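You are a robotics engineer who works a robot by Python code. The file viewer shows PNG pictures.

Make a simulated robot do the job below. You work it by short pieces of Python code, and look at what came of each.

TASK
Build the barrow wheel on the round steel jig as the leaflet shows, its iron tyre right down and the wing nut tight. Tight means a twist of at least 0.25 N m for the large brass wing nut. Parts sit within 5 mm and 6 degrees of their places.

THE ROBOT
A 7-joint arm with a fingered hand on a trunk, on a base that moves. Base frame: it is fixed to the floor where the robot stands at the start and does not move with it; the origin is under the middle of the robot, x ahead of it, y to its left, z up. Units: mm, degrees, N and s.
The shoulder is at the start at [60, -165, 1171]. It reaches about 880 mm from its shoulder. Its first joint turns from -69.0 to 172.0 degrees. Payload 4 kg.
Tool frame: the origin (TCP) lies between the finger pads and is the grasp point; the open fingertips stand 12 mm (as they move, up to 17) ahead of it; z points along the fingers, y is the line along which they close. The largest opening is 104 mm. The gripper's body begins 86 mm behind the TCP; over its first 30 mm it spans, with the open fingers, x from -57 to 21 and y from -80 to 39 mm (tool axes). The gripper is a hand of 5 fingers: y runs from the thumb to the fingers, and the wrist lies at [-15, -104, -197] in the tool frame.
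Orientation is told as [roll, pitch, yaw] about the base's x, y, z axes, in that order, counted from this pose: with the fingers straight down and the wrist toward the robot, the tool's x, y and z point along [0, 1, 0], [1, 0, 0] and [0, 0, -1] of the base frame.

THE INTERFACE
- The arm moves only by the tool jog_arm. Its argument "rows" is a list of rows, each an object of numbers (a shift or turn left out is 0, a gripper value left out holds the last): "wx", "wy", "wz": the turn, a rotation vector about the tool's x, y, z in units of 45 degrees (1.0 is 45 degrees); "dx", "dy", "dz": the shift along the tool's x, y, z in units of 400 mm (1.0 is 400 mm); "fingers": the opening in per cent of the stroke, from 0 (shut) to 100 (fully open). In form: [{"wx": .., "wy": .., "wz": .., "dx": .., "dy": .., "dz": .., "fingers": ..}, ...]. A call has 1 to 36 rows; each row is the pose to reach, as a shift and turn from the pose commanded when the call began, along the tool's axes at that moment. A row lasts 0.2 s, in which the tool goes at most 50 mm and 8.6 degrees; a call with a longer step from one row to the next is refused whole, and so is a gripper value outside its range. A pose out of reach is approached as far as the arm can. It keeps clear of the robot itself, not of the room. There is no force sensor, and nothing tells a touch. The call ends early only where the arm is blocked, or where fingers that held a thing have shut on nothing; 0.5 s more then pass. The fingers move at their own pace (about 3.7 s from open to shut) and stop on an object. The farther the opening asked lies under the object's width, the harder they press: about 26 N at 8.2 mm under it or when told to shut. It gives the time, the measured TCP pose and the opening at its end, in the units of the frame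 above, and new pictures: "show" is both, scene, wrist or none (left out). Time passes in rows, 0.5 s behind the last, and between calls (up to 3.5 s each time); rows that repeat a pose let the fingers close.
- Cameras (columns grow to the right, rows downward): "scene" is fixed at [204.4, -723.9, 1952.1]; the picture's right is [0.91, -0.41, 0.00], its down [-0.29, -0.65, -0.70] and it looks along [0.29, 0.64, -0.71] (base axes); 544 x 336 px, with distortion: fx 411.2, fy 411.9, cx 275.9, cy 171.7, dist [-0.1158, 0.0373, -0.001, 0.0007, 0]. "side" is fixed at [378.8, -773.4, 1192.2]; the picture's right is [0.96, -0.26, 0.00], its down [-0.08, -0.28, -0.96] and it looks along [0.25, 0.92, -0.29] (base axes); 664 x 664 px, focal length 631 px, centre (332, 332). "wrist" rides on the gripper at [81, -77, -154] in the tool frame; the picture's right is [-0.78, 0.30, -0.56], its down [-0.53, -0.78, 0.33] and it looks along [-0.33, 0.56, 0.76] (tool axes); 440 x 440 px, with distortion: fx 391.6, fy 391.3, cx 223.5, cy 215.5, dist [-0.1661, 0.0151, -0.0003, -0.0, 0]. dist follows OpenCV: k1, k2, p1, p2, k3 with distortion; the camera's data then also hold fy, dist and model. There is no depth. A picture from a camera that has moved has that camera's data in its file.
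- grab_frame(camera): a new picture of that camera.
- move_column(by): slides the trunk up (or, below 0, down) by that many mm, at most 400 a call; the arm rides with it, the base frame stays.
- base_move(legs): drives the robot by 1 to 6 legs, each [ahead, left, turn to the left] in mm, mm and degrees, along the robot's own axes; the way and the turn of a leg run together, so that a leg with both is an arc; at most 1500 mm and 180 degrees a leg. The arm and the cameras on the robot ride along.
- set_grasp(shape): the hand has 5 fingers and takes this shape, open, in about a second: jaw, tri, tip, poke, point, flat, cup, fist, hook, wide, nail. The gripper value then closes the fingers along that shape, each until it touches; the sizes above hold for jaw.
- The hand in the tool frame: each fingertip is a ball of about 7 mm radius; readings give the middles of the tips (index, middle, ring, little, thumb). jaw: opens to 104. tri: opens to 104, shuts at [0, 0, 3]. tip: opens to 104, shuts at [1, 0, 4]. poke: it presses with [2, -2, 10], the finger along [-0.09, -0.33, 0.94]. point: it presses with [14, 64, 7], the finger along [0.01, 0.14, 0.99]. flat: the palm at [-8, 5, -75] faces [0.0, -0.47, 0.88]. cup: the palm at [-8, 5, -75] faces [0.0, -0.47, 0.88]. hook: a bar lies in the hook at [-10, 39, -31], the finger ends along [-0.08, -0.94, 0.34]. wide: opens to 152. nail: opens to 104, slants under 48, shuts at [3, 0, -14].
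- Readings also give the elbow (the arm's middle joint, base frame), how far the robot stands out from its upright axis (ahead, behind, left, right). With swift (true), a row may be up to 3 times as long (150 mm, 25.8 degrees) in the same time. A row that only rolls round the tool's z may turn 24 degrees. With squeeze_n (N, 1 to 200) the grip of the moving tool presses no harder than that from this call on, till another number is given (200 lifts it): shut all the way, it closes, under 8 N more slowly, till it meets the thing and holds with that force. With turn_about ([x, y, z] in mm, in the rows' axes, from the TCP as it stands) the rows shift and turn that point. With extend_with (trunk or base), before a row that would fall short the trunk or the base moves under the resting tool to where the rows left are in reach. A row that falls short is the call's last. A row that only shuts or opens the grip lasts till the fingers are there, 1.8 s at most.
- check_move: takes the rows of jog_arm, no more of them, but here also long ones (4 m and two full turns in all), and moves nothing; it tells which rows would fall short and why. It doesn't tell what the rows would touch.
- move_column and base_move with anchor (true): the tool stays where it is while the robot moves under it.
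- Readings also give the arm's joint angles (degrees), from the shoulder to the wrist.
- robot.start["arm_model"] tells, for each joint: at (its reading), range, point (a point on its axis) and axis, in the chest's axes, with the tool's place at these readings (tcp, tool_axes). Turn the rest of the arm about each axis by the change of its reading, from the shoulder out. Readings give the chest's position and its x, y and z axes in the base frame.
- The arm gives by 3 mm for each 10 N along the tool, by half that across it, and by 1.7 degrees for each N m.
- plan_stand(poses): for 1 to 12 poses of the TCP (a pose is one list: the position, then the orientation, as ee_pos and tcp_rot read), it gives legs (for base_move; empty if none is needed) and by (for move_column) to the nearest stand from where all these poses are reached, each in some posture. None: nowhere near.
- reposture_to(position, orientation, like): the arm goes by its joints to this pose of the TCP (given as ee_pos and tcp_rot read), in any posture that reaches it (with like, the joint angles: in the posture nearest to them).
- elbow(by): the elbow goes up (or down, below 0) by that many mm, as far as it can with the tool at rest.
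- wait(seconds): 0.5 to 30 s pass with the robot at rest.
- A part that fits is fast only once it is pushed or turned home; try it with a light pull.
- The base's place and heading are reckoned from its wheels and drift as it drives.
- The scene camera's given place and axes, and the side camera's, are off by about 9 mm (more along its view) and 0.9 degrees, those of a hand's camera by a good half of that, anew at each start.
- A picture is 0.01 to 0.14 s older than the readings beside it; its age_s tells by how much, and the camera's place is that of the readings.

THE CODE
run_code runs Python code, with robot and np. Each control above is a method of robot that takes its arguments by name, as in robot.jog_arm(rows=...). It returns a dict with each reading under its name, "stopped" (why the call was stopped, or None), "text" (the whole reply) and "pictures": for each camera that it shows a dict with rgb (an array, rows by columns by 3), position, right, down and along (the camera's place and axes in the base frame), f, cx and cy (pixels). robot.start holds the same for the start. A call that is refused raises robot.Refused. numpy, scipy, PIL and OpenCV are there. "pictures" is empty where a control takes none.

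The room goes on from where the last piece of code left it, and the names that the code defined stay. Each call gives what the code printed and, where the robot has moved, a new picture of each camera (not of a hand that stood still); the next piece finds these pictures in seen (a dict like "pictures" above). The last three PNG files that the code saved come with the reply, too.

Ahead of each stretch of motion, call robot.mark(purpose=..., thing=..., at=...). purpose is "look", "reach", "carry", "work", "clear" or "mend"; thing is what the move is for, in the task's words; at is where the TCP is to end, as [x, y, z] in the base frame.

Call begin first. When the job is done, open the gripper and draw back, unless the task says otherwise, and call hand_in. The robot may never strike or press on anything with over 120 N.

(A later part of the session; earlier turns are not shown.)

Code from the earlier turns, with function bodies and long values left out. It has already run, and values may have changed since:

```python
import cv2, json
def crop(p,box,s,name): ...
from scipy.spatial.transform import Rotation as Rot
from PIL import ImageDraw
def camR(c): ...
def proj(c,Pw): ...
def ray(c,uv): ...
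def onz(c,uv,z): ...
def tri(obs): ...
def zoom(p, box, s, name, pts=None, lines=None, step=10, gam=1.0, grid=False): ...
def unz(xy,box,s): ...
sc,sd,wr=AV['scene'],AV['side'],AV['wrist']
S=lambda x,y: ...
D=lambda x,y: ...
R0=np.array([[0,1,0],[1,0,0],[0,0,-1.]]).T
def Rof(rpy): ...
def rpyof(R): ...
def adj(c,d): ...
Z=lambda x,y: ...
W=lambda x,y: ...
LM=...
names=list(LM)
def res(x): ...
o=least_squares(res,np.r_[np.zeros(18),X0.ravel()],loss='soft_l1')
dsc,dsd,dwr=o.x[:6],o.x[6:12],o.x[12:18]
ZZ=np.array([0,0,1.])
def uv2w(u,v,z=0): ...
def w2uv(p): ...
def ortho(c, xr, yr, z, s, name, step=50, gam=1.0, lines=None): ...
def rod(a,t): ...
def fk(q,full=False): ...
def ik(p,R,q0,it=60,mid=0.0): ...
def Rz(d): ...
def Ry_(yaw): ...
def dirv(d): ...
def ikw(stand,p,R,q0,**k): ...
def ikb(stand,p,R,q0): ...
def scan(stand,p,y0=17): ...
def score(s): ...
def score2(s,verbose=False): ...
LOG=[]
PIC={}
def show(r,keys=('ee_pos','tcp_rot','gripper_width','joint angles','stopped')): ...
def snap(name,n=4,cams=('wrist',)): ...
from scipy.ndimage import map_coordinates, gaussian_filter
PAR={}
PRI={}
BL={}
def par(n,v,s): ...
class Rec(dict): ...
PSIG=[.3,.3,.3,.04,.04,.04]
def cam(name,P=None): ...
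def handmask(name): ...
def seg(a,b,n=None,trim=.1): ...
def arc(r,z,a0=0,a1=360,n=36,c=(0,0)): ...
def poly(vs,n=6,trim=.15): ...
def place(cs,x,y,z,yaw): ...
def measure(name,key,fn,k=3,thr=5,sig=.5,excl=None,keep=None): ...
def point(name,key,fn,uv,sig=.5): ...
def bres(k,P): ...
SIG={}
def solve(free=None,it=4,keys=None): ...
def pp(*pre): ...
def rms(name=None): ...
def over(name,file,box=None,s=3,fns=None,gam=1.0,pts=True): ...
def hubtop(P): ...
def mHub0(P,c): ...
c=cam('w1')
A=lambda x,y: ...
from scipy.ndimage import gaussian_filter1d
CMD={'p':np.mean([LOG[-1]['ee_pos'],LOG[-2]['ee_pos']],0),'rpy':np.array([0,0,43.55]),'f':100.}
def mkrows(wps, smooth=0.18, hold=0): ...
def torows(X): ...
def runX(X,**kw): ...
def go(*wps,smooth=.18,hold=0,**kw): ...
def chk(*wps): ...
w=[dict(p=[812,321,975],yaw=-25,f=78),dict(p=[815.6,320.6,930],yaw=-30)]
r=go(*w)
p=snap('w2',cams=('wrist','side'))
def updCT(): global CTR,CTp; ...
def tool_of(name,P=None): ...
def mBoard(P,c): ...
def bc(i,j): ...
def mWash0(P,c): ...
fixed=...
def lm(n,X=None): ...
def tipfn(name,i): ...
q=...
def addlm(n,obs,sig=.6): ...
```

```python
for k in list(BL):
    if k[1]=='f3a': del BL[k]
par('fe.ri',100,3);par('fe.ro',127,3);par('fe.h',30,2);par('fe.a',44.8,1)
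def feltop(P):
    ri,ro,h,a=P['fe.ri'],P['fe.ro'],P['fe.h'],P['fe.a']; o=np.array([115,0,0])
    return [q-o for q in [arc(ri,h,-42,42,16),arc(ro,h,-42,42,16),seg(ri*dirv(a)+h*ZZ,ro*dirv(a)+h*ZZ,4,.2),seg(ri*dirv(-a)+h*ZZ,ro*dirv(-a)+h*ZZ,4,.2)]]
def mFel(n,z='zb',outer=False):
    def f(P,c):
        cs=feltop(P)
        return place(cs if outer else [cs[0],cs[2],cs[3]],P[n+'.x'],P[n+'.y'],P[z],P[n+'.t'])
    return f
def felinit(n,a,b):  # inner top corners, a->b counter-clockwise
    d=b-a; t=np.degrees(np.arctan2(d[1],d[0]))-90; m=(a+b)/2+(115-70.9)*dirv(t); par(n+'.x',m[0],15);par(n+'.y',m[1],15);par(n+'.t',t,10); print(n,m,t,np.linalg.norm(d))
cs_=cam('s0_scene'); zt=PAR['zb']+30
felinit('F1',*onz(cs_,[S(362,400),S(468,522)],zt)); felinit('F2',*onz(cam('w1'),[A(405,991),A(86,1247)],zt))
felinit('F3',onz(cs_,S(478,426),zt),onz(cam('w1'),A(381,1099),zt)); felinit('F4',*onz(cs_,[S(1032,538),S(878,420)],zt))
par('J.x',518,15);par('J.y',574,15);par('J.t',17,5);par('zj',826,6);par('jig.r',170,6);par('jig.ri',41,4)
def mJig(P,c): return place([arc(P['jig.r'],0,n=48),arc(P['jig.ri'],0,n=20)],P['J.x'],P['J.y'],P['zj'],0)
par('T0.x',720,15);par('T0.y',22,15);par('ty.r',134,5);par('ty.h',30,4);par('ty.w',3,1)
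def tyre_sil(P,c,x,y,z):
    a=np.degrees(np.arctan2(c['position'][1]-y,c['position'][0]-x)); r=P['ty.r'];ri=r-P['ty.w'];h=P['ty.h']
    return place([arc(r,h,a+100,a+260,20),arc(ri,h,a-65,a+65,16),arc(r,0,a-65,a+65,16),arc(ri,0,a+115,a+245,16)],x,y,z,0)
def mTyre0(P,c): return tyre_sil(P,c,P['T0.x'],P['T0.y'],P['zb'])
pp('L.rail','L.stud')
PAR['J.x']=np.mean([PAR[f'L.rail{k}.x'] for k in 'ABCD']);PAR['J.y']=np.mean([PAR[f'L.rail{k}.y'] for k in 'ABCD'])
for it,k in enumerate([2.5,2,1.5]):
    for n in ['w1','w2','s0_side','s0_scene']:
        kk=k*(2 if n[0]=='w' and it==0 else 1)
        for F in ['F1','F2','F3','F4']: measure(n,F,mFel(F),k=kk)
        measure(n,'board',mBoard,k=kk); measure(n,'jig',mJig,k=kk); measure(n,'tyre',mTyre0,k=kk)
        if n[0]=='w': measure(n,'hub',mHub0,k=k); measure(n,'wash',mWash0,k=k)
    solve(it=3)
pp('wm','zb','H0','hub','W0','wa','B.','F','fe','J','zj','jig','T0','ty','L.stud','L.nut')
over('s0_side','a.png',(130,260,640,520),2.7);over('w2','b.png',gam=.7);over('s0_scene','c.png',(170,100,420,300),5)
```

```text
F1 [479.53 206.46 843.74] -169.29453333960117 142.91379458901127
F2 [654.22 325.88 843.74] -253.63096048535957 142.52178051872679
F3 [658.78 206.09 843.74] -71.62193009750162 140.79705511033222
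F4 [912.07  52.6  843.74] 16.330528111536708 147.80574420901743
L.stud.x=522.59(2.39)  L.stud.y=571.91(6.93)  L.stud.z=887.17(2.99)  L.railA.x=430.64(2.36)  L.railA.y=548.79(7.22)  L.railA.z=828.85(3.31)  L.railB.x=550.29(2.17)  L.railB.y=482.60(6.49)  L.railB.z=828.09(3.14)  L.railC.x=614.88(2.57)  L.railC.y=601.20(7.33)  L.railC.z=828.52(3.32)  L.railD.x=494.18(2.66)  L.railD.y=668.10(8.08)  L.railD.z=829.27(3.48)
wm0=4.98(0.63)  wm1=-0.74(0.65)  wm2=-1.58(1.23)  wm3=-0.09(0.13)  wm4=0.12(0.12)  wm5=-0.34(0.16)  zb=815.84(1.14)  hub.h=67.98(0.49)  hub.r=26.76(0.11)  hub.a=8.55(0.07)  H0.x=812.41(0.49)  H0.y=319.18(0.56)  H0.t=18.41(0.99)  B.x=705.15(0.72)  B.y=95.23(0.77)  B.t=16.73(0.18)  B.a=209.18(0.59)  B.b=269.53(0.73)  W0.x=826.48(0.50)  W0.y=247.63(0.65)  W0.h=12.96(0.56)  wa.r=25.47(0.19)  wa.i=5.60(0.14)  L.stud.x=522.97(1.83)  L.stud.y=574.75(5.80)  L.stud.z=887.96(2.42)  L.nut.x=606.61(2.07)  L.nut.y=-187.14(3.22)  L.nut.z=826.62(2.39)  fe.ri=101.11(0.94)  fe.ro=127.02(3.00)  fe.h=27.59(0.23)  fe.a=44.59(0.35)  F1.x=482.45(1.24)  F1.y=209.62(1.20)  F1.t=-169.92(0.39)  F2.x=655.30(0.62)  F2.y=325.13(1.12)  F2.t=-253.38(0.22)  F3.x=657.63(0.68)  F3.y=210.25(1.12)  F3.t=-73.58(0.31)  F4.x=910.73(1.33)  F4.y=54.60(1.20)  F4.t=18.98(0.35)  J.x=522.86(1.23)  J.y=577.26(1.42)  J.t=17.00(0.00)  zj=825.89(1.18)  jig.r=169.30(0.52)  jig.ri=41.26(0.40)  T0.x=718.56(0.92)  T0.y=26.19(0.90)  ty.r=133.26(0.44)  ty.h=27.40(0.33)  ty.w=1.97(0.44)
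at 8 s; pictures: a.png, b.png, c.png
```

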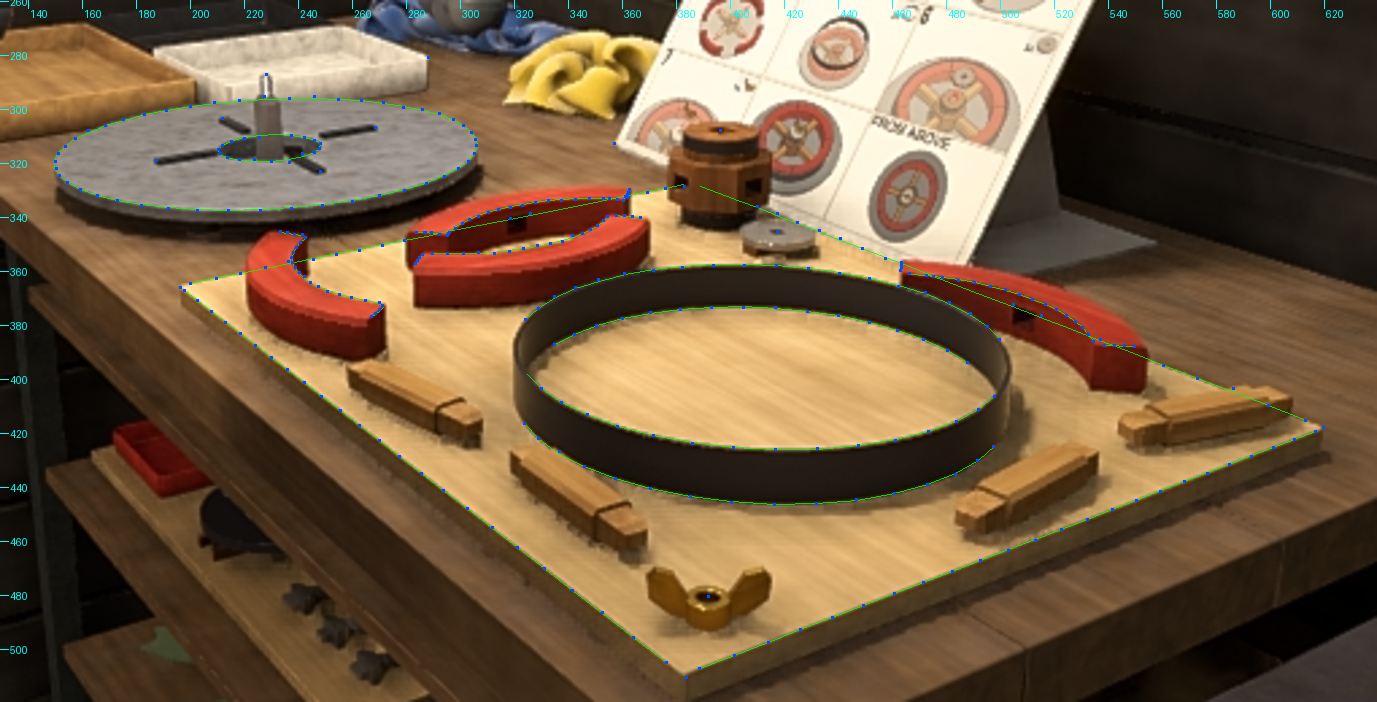

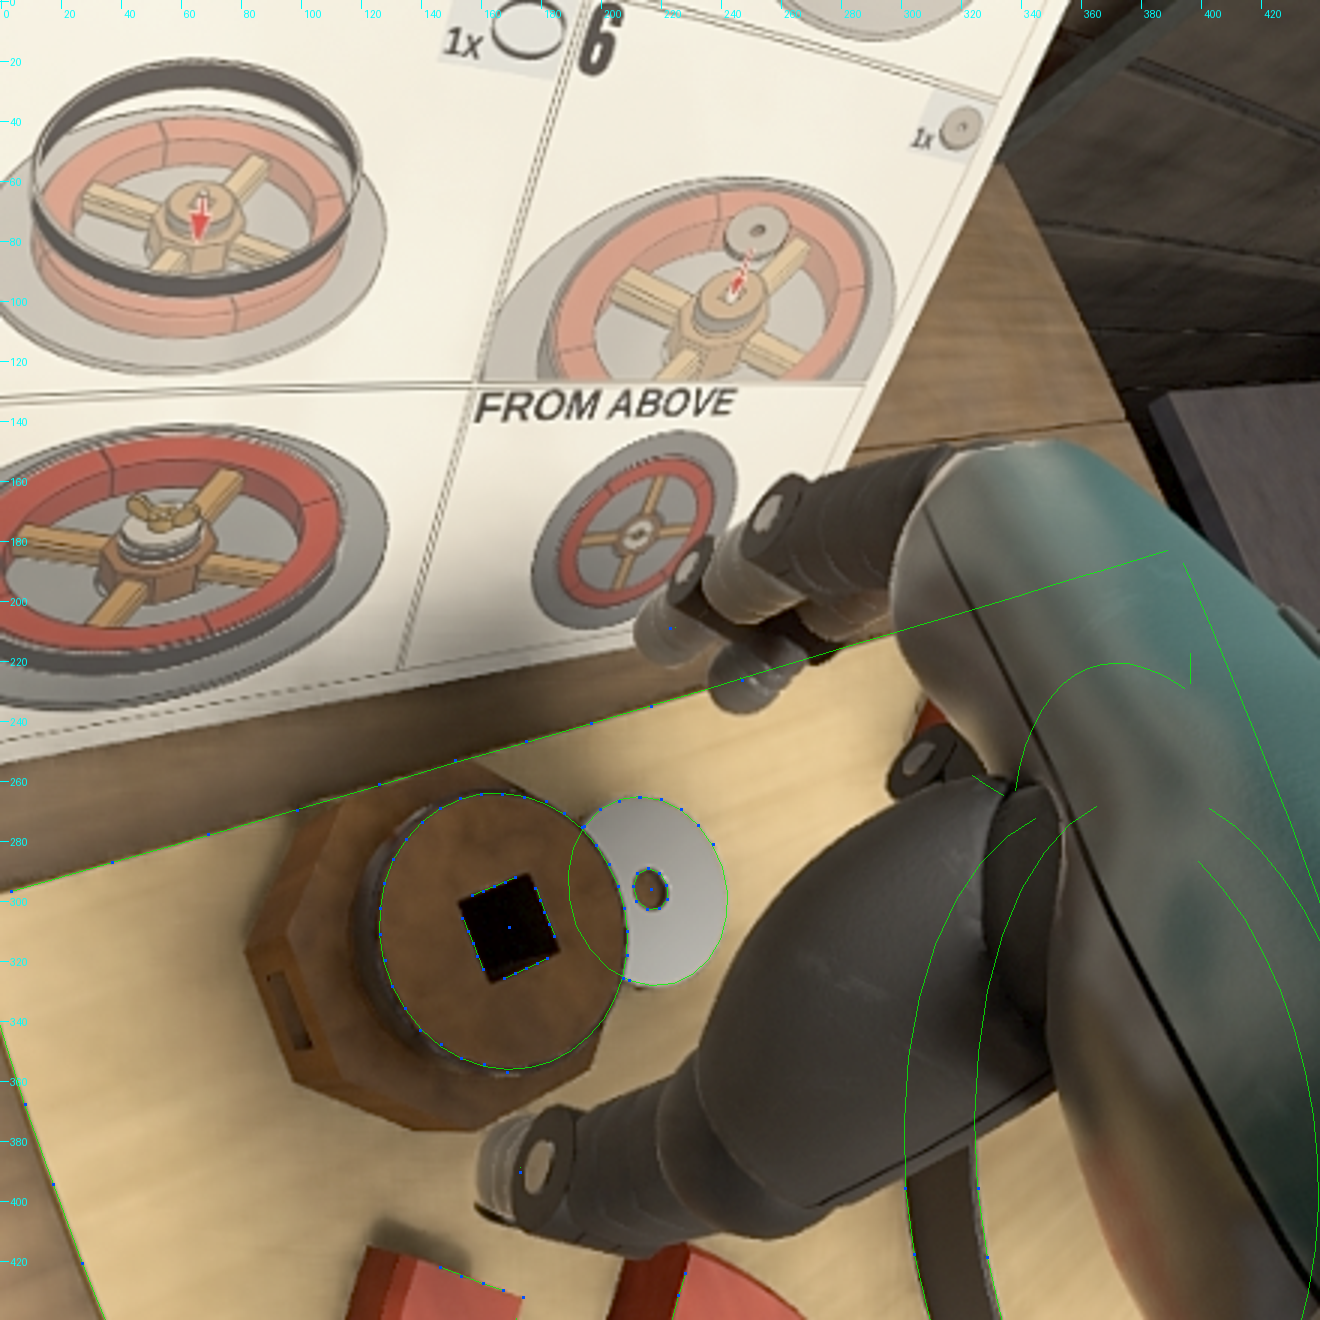

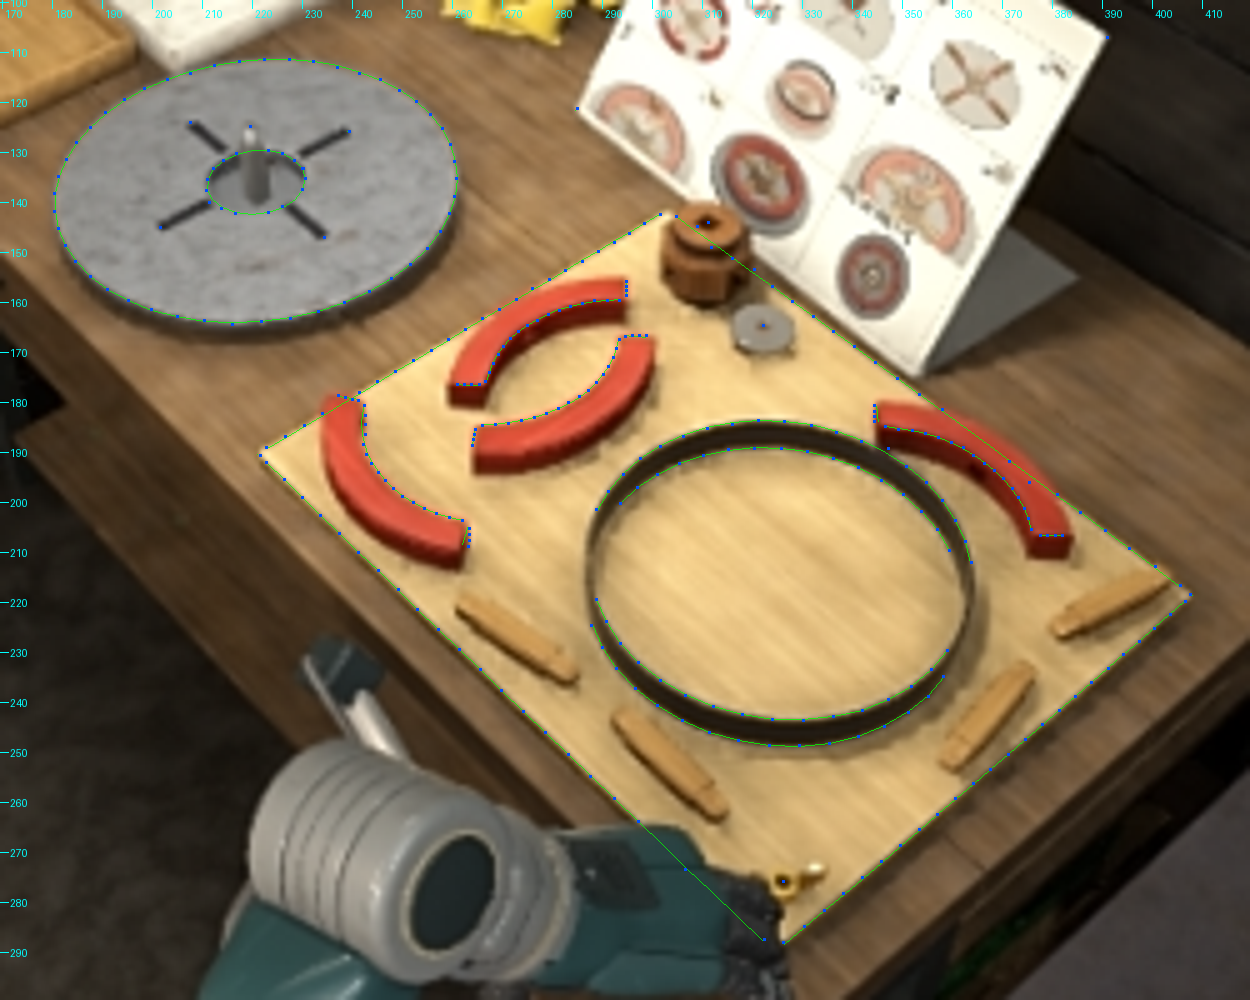

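```python
par('hub.f',35,2);par('hub.g',35,2);par('hub.s',50,3)
def huboct(P,sel=range(8)):
    cs=[]
    for i in sel:
        a=45*i; d=P['hub.f'] if i%2==0 else P['hub.g']; m=d*dirv(a)+P['hub.s']*ZZ; cs.append(seg(m-12*dirv(a+90),m+12*dirv(a+90),7,0))
    return cs
def mHubO0(P,c): return place(huboct(P),P['H0.x'],P['H0.y'],P['zb'],P['H0.t'])
def circ_ex(name,x,y,z,r): return proj(cam(name),arc(r,z,c=(x,y)))
for k in (4,2):
    for n in ['w1','w2']: measure(n,'huboct',mHubO0,k=k,thr=3,excl=[circ_ex(n,PAR['H0.x'],PAR['H0.y'],PAR['zb']+67,29)])
    solve(it=3)
pp('H0','hub','zb'); over('w2','a.png',(70,240,230,390),7,gam=.6)
robot.mark(purpose='reach',thing='hub',at=[PAR['H0.x'],PAR['H0.y'],879])
r=go(dict(p=[PAR['H0.x'],PAR['H0.y'],905],v=90,f=72),dict(z=PAR['zb']+68-5,v=60,f=66),dict(t=.3),dict(f=40),hold=2)
print(r['fingertips']); snap('w3'); over('w3','b.png',fns=[mHub0,mHubO0,mBoard,mWash0],gam=.6)
```

```text
zb=816.16(1.12)  hub.h=67.74(0.47)  hub.r=26.74(0.10)  hub.a=8.55(0.07)  H0.x=812.53(0.49)  H0.y=319.16(0.55)  H0.t=18.33(0.40)  hub.f=36.02(0.14)  hub.g=35.81(0.13)  hub.s=49.99(0.49)
t 12.4 cmd [812.53 319.16 879.16   0.     0.   -30.    40.  ] err [-0.63  0.24  1.84] [-0.2  0.2  0.1] w 47.2 q [62.6, 70.2, -71.7, 101.1, -136.4, 93.6, -75.9] chest z 1172.0
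["joints allow a turn about the tool's z of: [270.0, -80.0]"]
[[9.3, 33.0, 4.0], [-8.8, 32.7, 4.1], [-25.2, -5.0, -65.3], [-37.5, -5.2, -70.2], [1.4, -30.9, 3.2]]
at 12 s; pictures: scene, wrist, side, a.png, b.png
```

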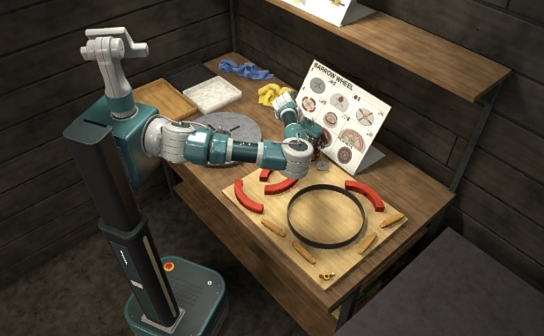

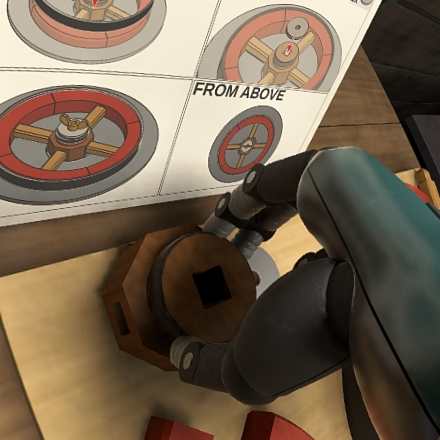

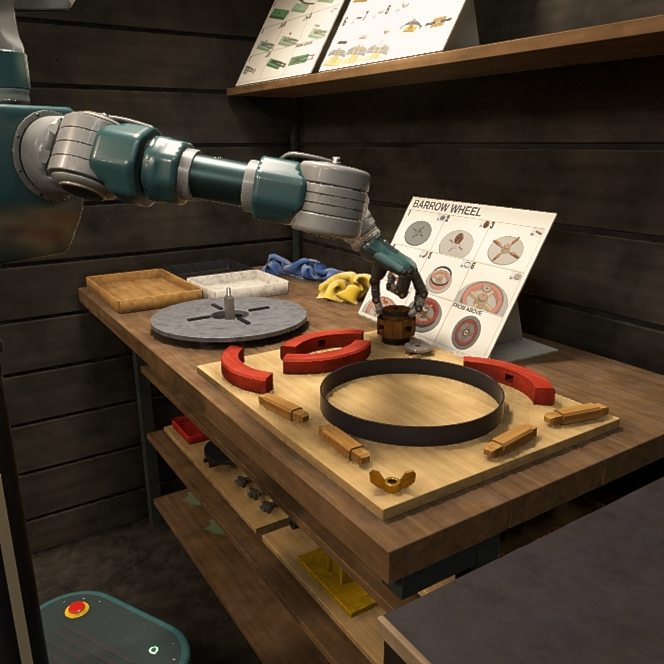

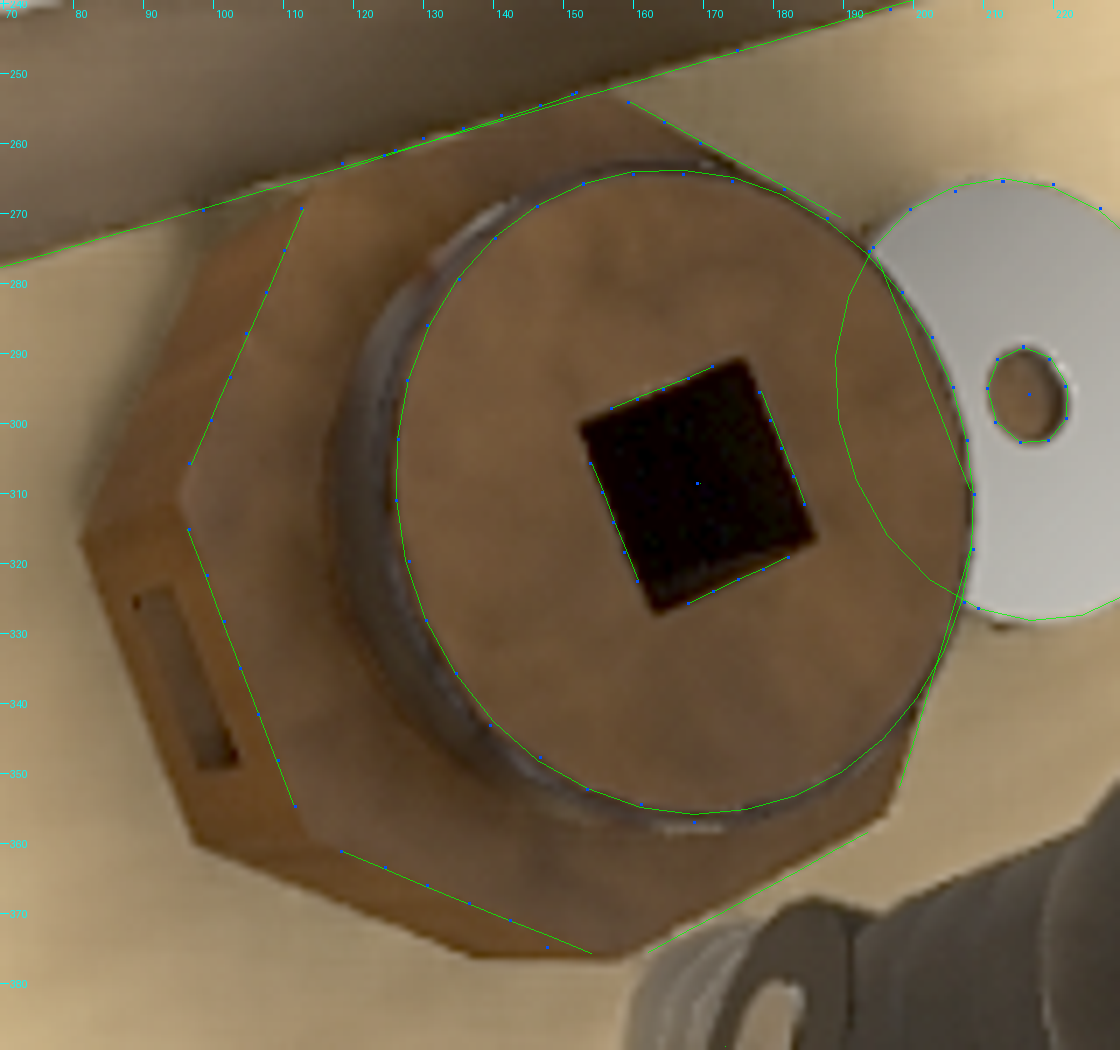

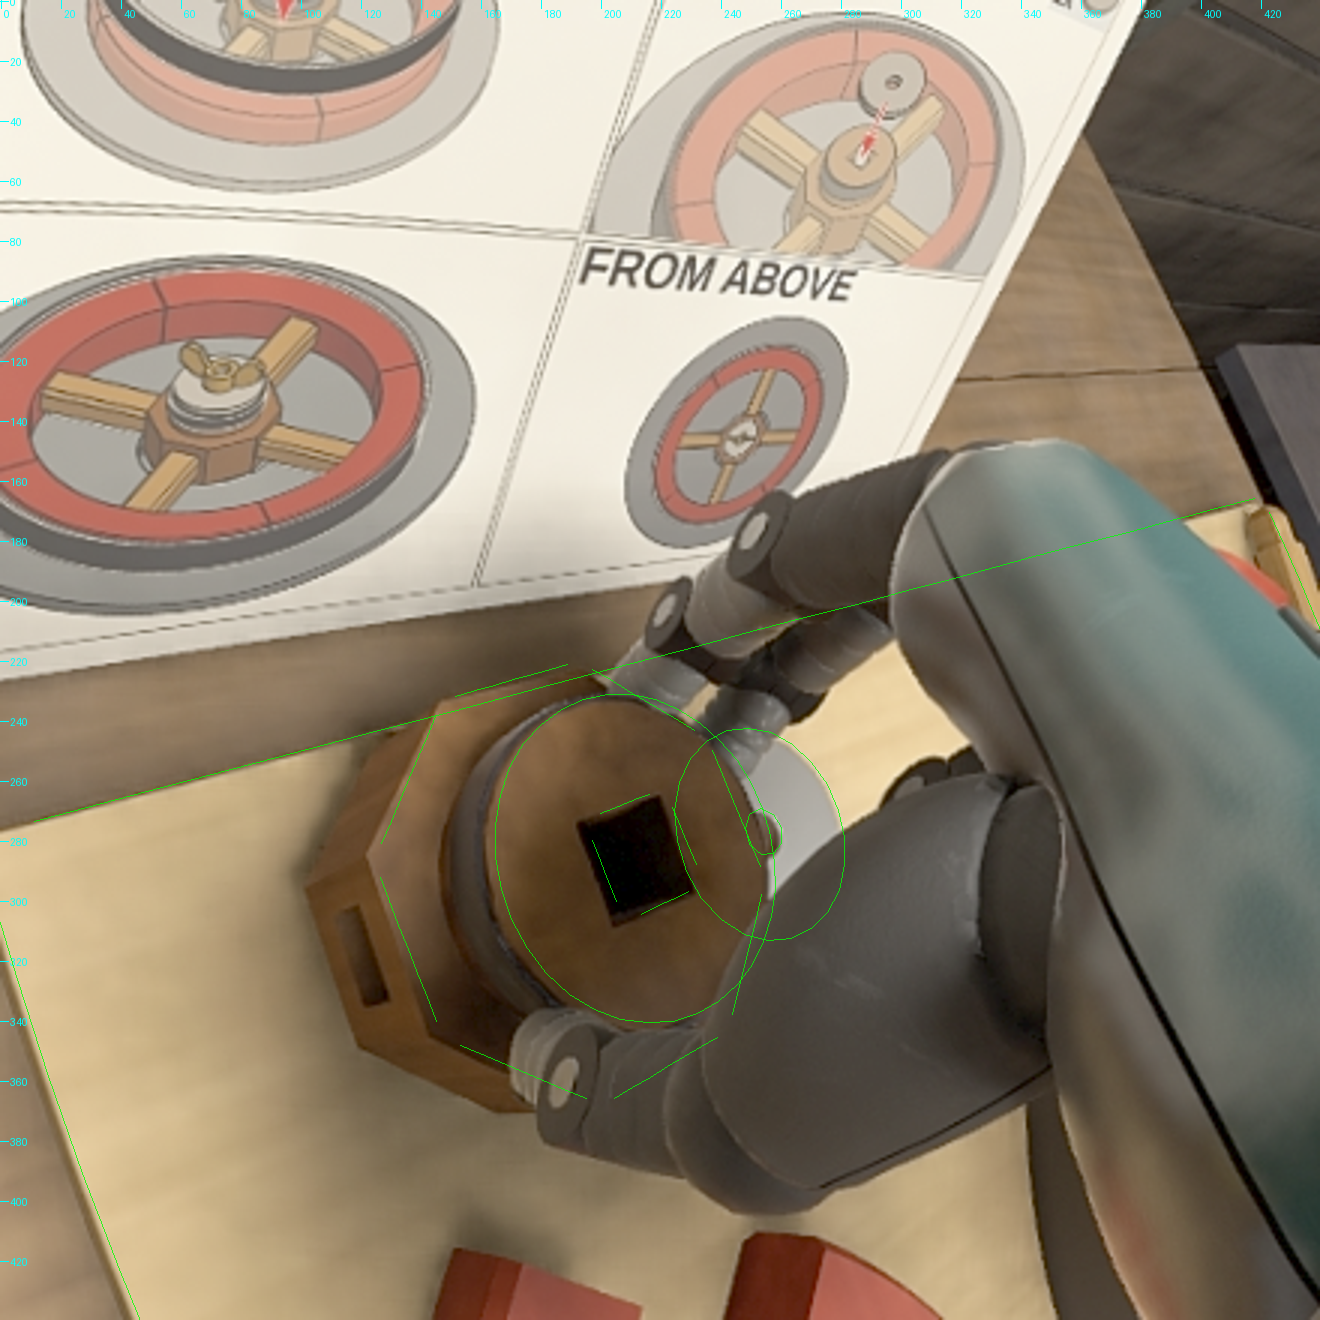

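```python
PSIG[:]=[.45,.45,.45,.08,.08,.08]
for n in list(PRI):
    if ':' in n: PRI[n]=(0,PSIG[int(n[-1])])
def camat(p,rpy):
    R=Rof(rpy); c=dict(PIC['w1']); c['position']=np.array(p)+R@CTp; c['right'],c['down'],c['along']=CTR@R.T
    return adj(c,np.array([PAR[f'wm{i}'] for i in range(6)]))
for F in ['F2','F3']: measure('w3',F,mFel(F),k=3)
measure('w3','board',mBoard,k=3,excl=[circ_ex('w3',PAR['H0.x'],PAR['H0.y'],PAR['zb']+45,48)]);measure('w3','tyre',mTyre0,k=3);measure('w3','wash',mWash0,k=3,keep=lambda uv:uv[:,0]>256)
Jc=lambda z=0:np.array([PAR['J.x'],PAR['J.y'],z])
pl=Jc(985)-Ry_(-31.5)@[42,5,0]; print(pl, proj(camat(pl,[0,0,-31.5]),[Jc(889),Jc(868),Jc(826)]+[Jc(828)+90*dirv(17+90*i) for i in range(4)]))
robot.mark(purpose='carry',thing='hub',at=list(Jc(870)))
r=go(dict(z=925,v=110),dict(p=[760,360,975]),dict(p=pl,yaw=-31.5))
snap('w4',cams=('wrist','side')); over('w4','a.png',fns=[mJig,mBoard,mFel('F2')],gam=.8)
```

```text
[496.77 543.71 985.  ] [[ 85.03 278.9 ]
 [ 76.98 284.75]
 [ 63.7  294.42]
 [ 29.2  189.98]
 [-53.3  333.82]
 [106.34 401.66]
 [158.87 261.11]]
t 16.9 cmd [496.77 543.71 985.     0.     0.   -31.5   40.  ] err [ 0.23 -0.71  0.8 ] [0.1 0.3 0. ] w 46.9 q [118.4, 16.9, -117.2, 114.3, -81.9, 99.0, -16.9] chest z 1170.5
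["joints allow a turn about the tool's z of: [210.0, -130.0]"]
at 17 s; pictures: scene, wrist, side, a.png
```

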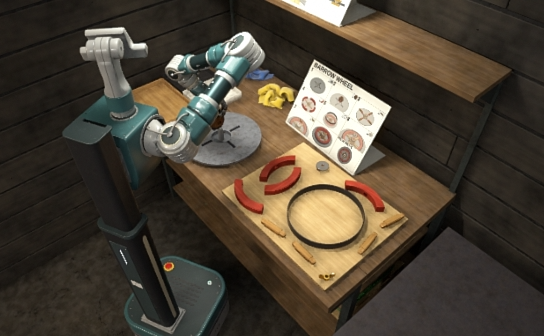

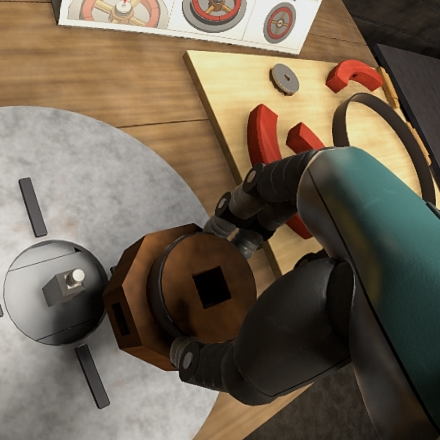

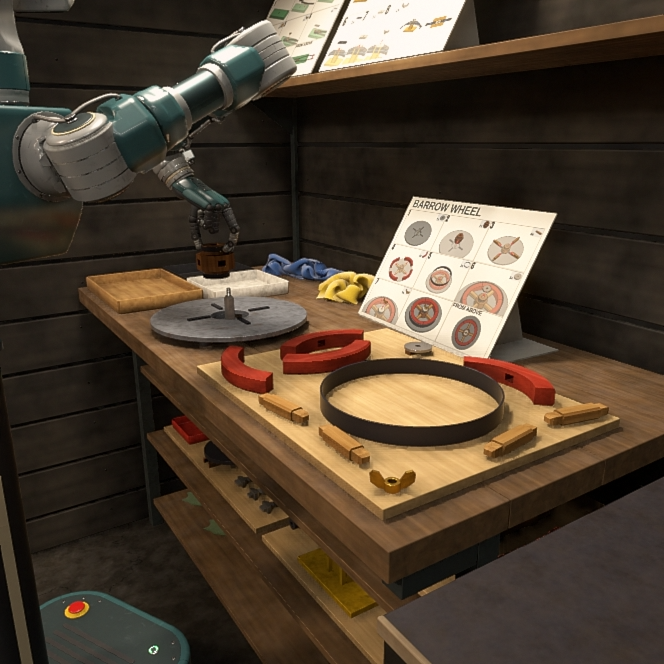

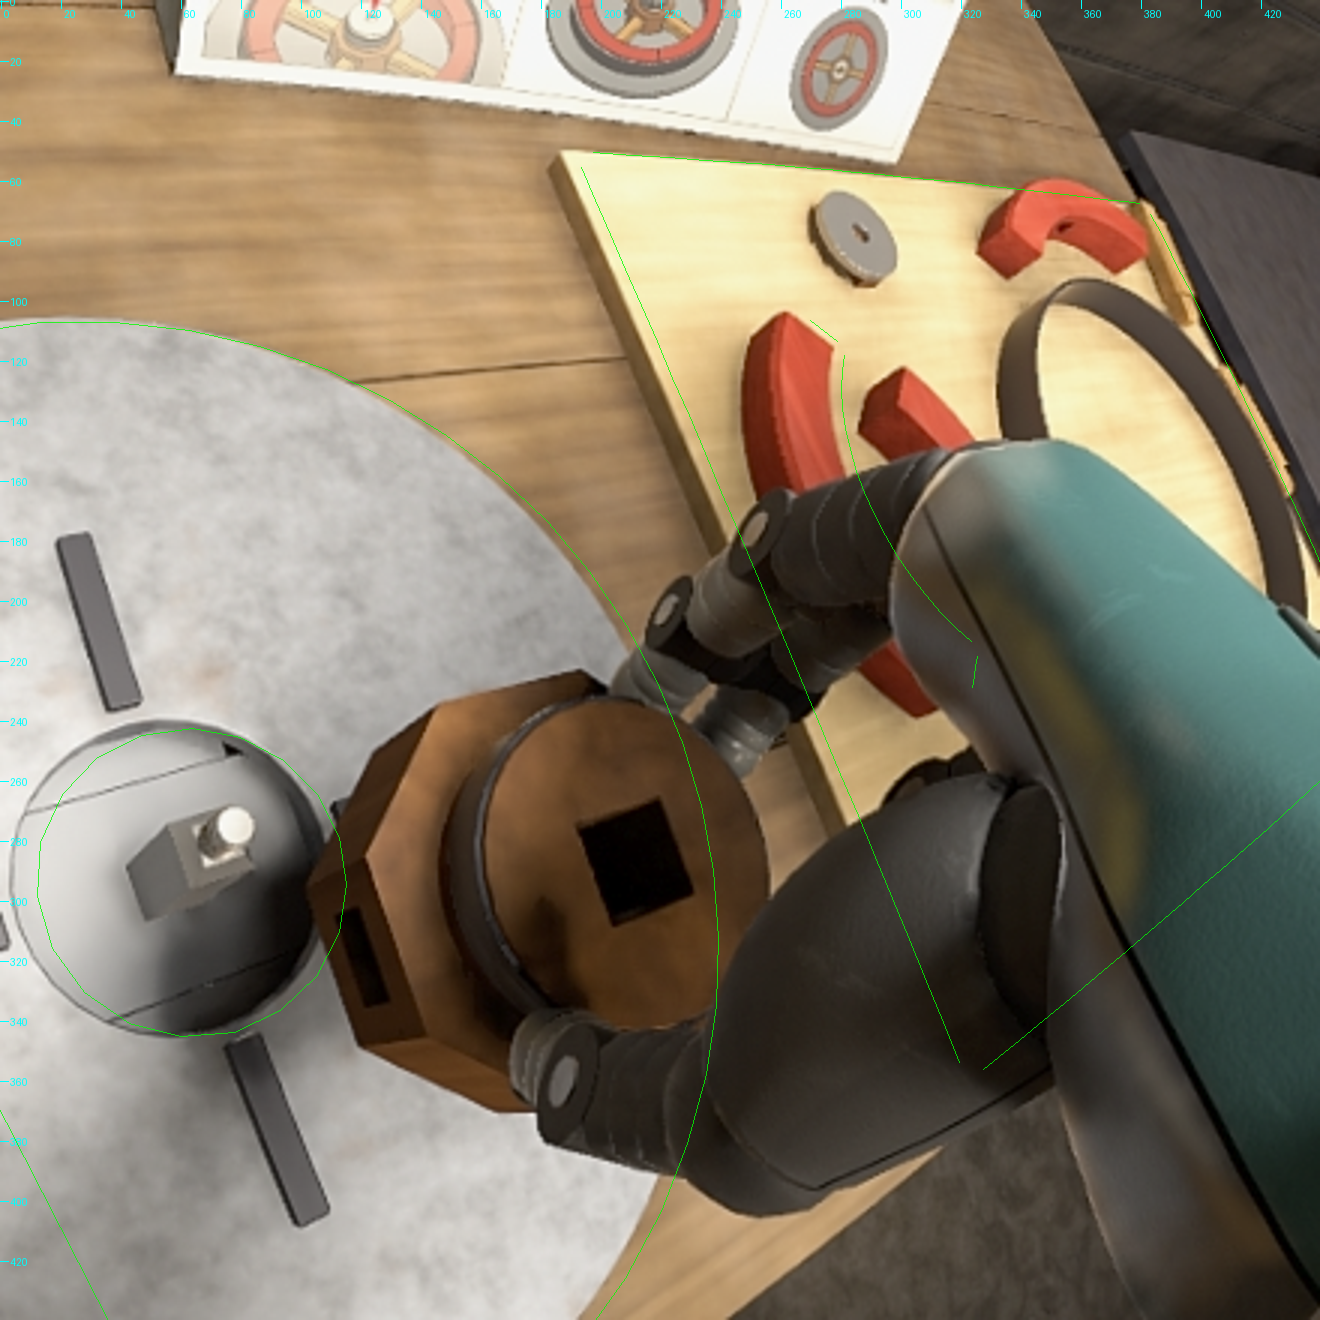

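```python
print(LOG[-1]['text'])
par('ra.0',45,3);par('ra.1',96,3);par('ra.w',4,1);par('ra.h',3,3)
def rails(P,idx=range(4)):
    cs=[]
    for i in idx:
        a,b,w,h=P['ra.0'],P['ra.1'],P['ra.w'],P['ra.h']
        cs+=[q@Rz(90*i).T for q in [seg((a,w,h),(b,w,h),7),seg((a,-w,h),(b,-w,h),7),seg((a,-w,h),(a,w,h),2,.35),seg((b,-w,h),(b,w,h),2,.35)]]
    return cs
def mRails(P,c): return place(rails(P),P['J.x'],P['J.y'],P['zj'],P['J.t'])
par('st.h',62,5)
fixed['stud']=lambda P:[P['J.x'],P['J.y'],P['zj']+P['st.h']]
for k,v in LM['stud'].items(): point({'sc':'s0_scene','sd':'s0_side'}[k],'stud',lm('stud'),v,.6)
point('w4','stud',lm('stud'),A(235,827),.6)
point('w4','boardFL',bc(1,1),A(561,150));point('w4','washer',lm('washer'),A(861,233));point('w4','f2a',lm('f2a'),A(833,346));point('w4','leafBL',lm('leafBL'),A(175,73))
solve(it=5); pp('wm','zb','zj','J.','w1:','w2:','w3:','w4:','st.'); rms('w4')
zoom(PIC['w4'],(0,165,130,350),7,'a.png',gam=.9)
over('w4','b.png',fns=[mJig,mBoard,mFel('F2'),mFel('F4'),mRails,mTyre0],gam=.8)
```

```text
time: 16.9
ee_pos: [497.0, 543.0, 985.8]
tcp_rot: [0.1, 0.3, -31.5]
gripper_width: 46.9
shape: tri
fingertips: [[8.7, 33.3, 3.6], [-8.8, 32.7, 4.1], [-24.5, -4.8, -65.8], [-37.6, -4.3, -71.2], [1.4, -30.9, 3.2]]
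joint angles: [118.4, 16.9, -117.2, 114.3, -81.9, 99.0, -16.9]
elbow: [566.4, 351.2, 1319.9]
joints allow a turn about the tool's z of: [210.0, -130.0]
trunk travel left (down, up): [-666.0, 244.0]
robot x, y, heading: [135.9, 282.0, 43.5]
stands out: [471.0, 240.0, 240.0, 317.0]
chest position: [143.3, 284.9, 1170.5]
chest axes: [[0.725, 0.6888, -0.0027], [-0.6888, 0.725, 0.0014], [0.003, 0.0008, 1.0]]
wm0=4.34(0.54)  wm1=-1.25(0.57)  wm2=-1.16(1.05)  wm3=-0.14(0.10)  wm4=0.36(0.09)  wm5=0.04(0.11)  zb=814.99(1.07)  w1:0=-0.14(0.40)  w1:1=0.14(0.42)  w1:2=-0.06(0.40)  w1:3=-0.04(0.07)  w1:4=-0.03(0.06)  w1:5=0.03(0.06)  w2:0=-0.38(0.36)  w2:1=-0.05(0.36)  w2:2=-0.18(0.34)  w2:3=-0.04(0.07)  w2:4=-0.07(0.07)  w2:5=0.00(0.07)  J.x=525.46(0.71)  J.y=580.61(0.86)  J.t=17.00(0.00)  zj=824.85(1.07)  w3:0=-0.15(0.37)  w3:1=-0.35(0.36)  w3:2=0.12(0.35)  w3:3=0.10(0.06)  w3:4=-0.01(0.06)  w3:5=-0.04(0.06)  w4:0=0.49(0.43)  w4:1=0.12(0.42)  w4:2=0.07(0.43)  w4:3=-0.02(0.07)  w4:4=0.11(0.07)  w4:5=0.02(0.07)  st.h=61.15(1.15)
{('w4', 'stud'): (2, 0.16), ('w4', 'boardFL'): (2, 0.18), ('w4', 'washer'): (2, 0.07), ('w4', 'f2a'): (2, 0.2), ('w4', 'leafBL'): (2, 0.02)}
at 17 s; pictures: a.png, b.png
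```

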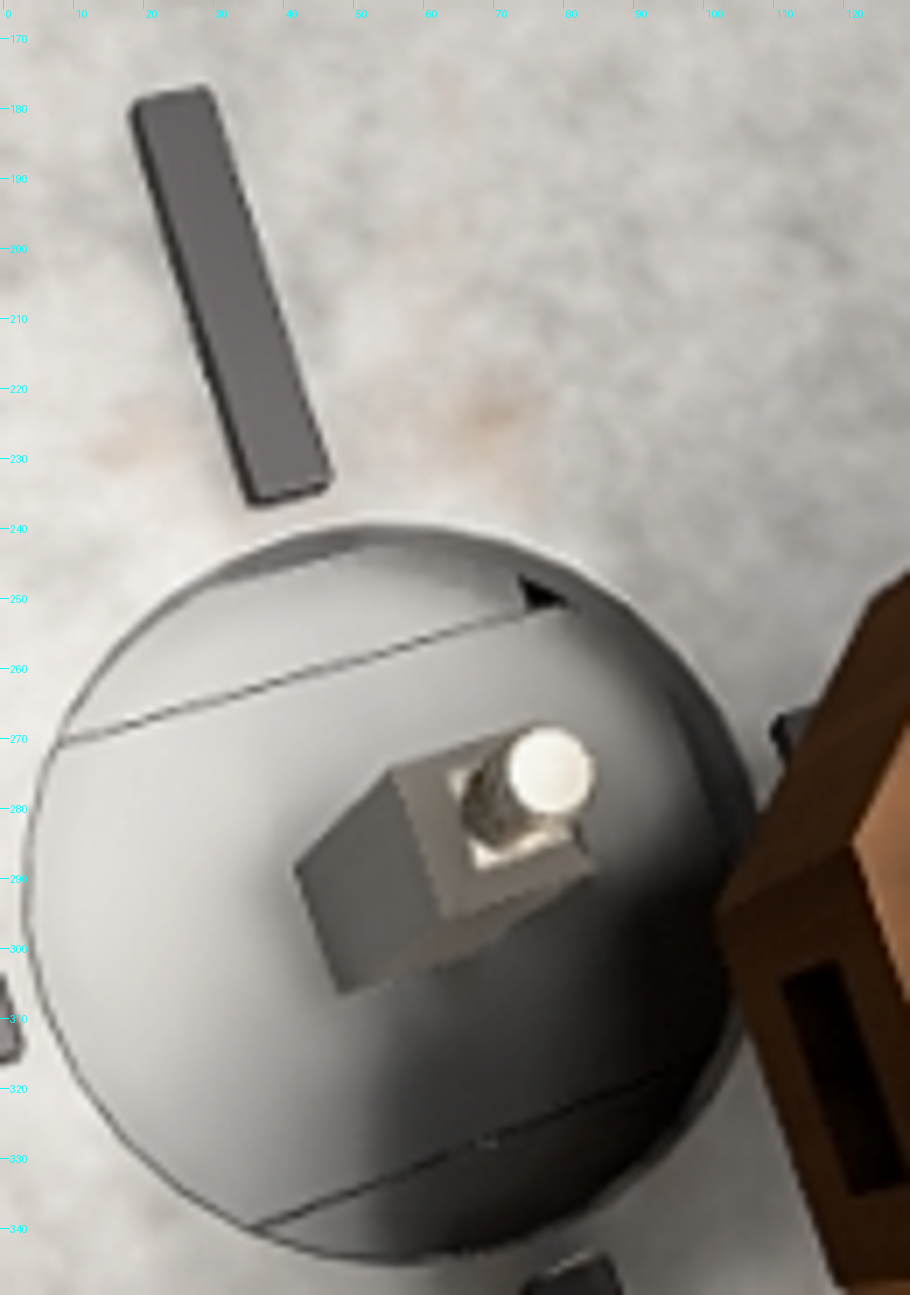

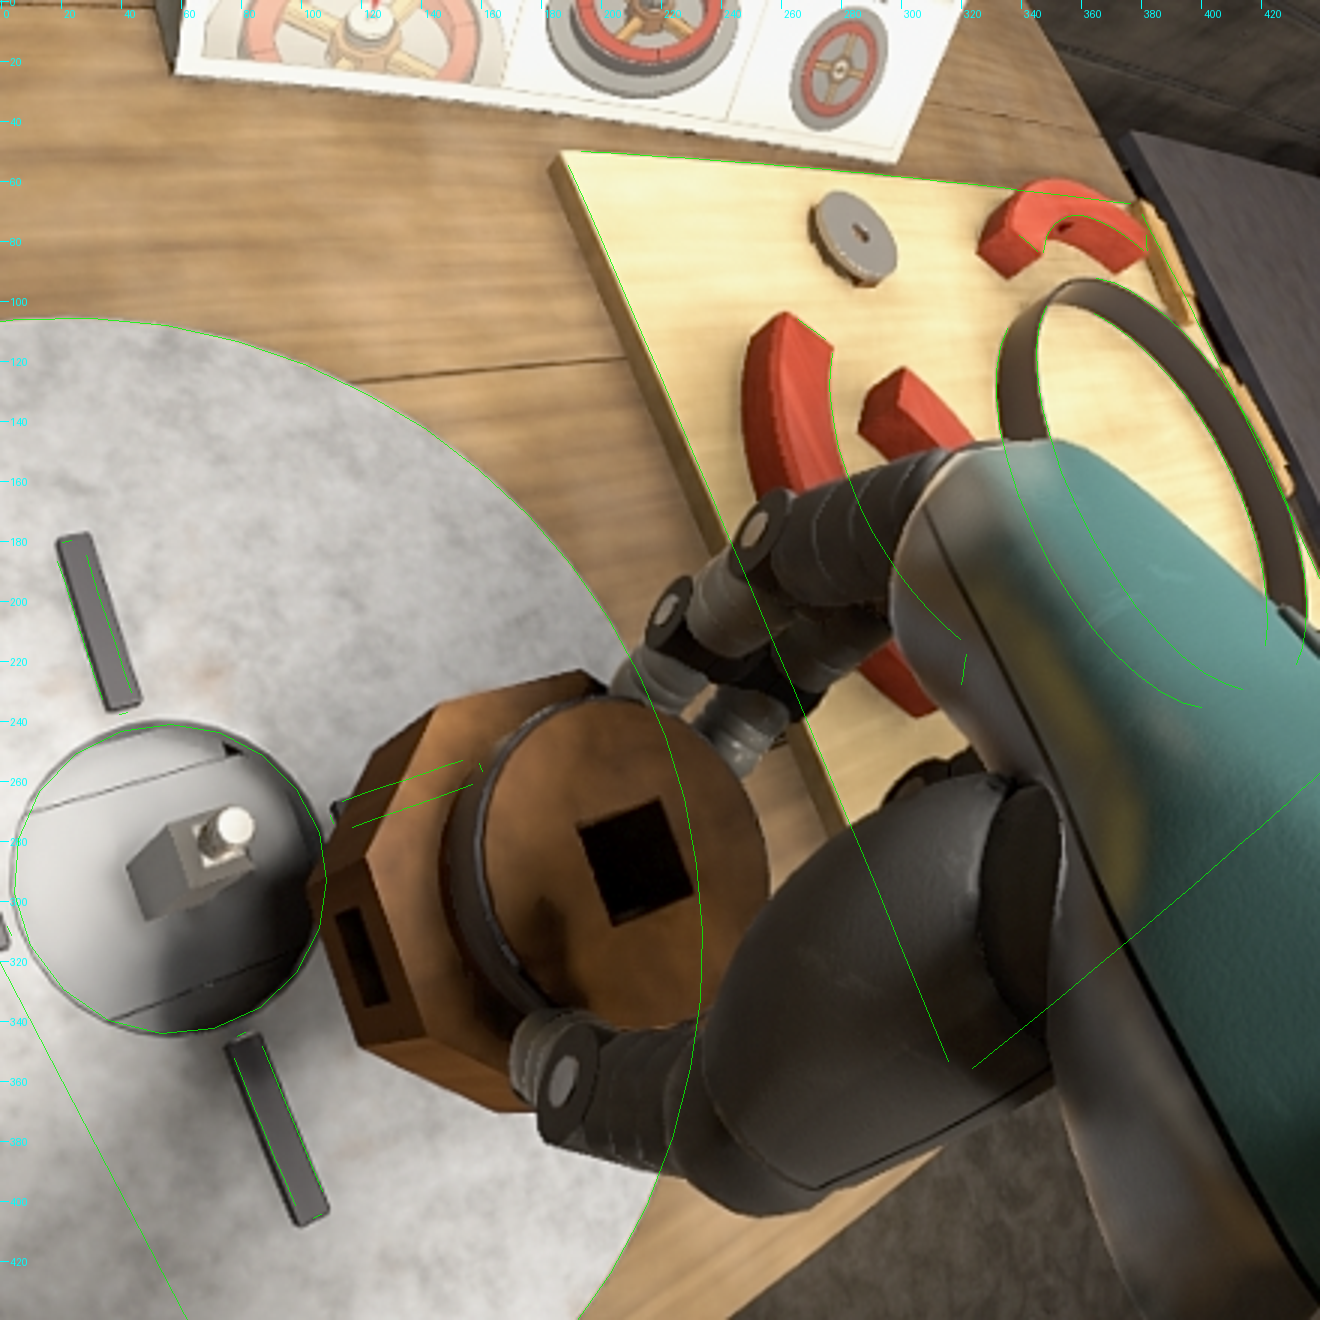

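```python
hubex=[[(100,292),(122,248),(144,233),(196,220),(240,245),(260,290),(240,375),(165,374),(117,350)]]
PAR['ra.w']=5;PAR['ra.0']=46;PAR['ra.1']=97
par('H1.x',PAR['H0.x']+1,5);par('H1.y',PAR['H0.y']+1.5,5);par('H1.t',18.3,5)
def mHub1(P,c): return place(hubtop(P)+huboct(P,[0,1,2,3]),P['H1.x'],P['H1.y'],P['zb'],P['H1.t'])
def held(n,name,local):
    def f(P,c):
        p,R=tool_of(name,P); Ro=Rot.from_euler('xyz',[P[n+'.rx'],P[n+'.ry'],P[n+'.rz']],degrees=True).as_matrix(); Rh=R@R0.T
        return [(q@Ro.T+[P[n+'.x'],P[n+'.y'],P[n+'.z']])@Rh.T+p for q in local(P,c)]
    return f
# in-hand frame: as the world when yaw=0 (x = tool y, y = tool x, z up)
def initheld(n,name,pos,yaw,sz=.4,sr=1.5):
    p,R=tool_of(name); Rh=R@R0.T; d=Rh.T@(np.array(pos)-p); e=Rot.from_matrix(Rh.T@Rz(yaw)).as_euler('xyz',degrees=True)
    for a,v,s in zip(['x','y','z','rx','ry','rz'],[*d,*e],[4,4,sz,sr,sr,6]): par(f'{n}.{a}',v,s)
def heldT(n): return np.array([PAR[n+'.'+a] for a in 'xyz']),Rot.from_euler('xyz',[PAR[n+'.r'+a] for a in 'xyz'],degrees=True).as_matrix()
def goalfor(n,pos,yaw,level=True,Rw=None):
    d,Ro=heldT(n)
    if not level: Ro=Rz(PAR[n+'.rz'])
    Rh=(Rz(yaw) if Rw is None else Rw)@Ro.T; e=Rot.from_matrix(Rh).as_euler('xyz',degrees=True); e[2]+=360*round((CMD['rpy'][2]-e[2])/360); return np.array(pos)-Rh@d,e
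def heldpose(n,name):
    p,R=tool_of(name); Rh=R@R0.T; d,Ro=heldT(n); return p+Rh@d,Rot.from_matrix(Rh@Ro).as_euler('xyz',degrees=True)
def bias(name):
    p,R=tool_of(name); cm=PIC[name]['state']['cmd']; e=rpyof(R)-cm[3:6]; e[2]=(e[2]+180)%360-180; return p-cm[:3],e
for k in (3,1.5):
    measure('w4','rails',mRails,k=k,excl=hubex);measure('w4','jig',mJig,k=k,excl=hubex);measure('w4','board',mBoard,k=k,excl=hubex);measure('w4','tyre',mTyre0,k=k);measure('w4','wash',mWash0,k=1.5)
    for F in ['F2','F3','F4']: measure('w4',F,mFel(F),k=k)
    measure('w3','hub',mHub1,k=k+1,thr=3)
    solve(it=3)
initheld('hH','w3',[PAR['H1.x'],PAR['H1.y'],PAR['zb']+60],PAR['H1.t'])
hubloc=lambda P,c:[q-[0,0,60] for q in hubtop(P)+huboct(P,[0,1,2,3])]
for k in (2,1.5): measure('w4','hub',held('hH','w4',hubloc),k=k,thr=3); solve(['hH'])
pp('wm','zb','zj','J.','st.','ra.','H1','hH','hub'); print([bias(n) for n in ('w2','w3','w4')]); print(heldpose('hH','w4'),goalfor('hH',Jc(900),PAR['J.t']))
over('w4','a.png',(0,160,280,420),4.5,gam=.8)
def hubfull(P,c): return [q-[0,0,60] for q in hubtop(P)+huboct(P)+[arc(27,0)]+[q-[0,0,32] for q in huboct(P)]]
over('w4_side','b.png',(170,220,290,340),9,fns=[held('hH','w4',hubfull),mJig,mRails,lambda P,c:[seg(Jc(815),Jc(PAR['zj']+PAR['st.h']),4,0)]],gam=.7)
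```

```text
wm0=4.54(0.50)  wm1=-1.60(0.53)  wm2=-1.06(1.02)  wm3=-0.23(0.09)  wm4=0.32(0.07)  wm5=0.11(0.09)  zb=814.14(1.01)  hub.h=68.30(0.35)  hub.r=26.82(0.07)  hub.a=8.62(0.05)  J.x=525.75(0.62)  J.y=580.64(0.71)  J.t=16.07(0.11)  zj=824.63(1.01)  hub.f=36.11(0.10)  hub.g=36.02(0.10)  hub.s=50.58(0.40)  ra.0=45.75(0.24)  ra.1=97.11(0.32)  ra.w=5.33(0.08)  ra.h=4.26(0.58)  st.h=61.26(0.89)  H1.x=812.88(0.50)  H1.y=319.89(0.59)  H1.t=15.45(0.38)  hH.x=2.14(0.15)  hH.y=1.27(0.10)  hH.z=-7.12(0.28)  hH.rx=-0.20(0.35)  hH.ry=-0.48(0.29)  hH.rz=45.23(0.39)
[(array([-0.88,  0.32,  0.82]), array([-0.27,  0.19,  0.09])), (array([-2.24,  0.79,  2.07]), array([-0.13,  0.18,  0.1 ])), (array([-1.52,  0.35,  0.54]), array([0.02, 0.13, 0.01]))]
(array([497.72, 544.03, 978.42]), array([-0.1 , -0.4 , 13.75])) (array([523.33, 580.57, 907.14]), array([ -0.2 ,   0.48, -29.16]))
at 17 s; pictures: a.png, b.png
```

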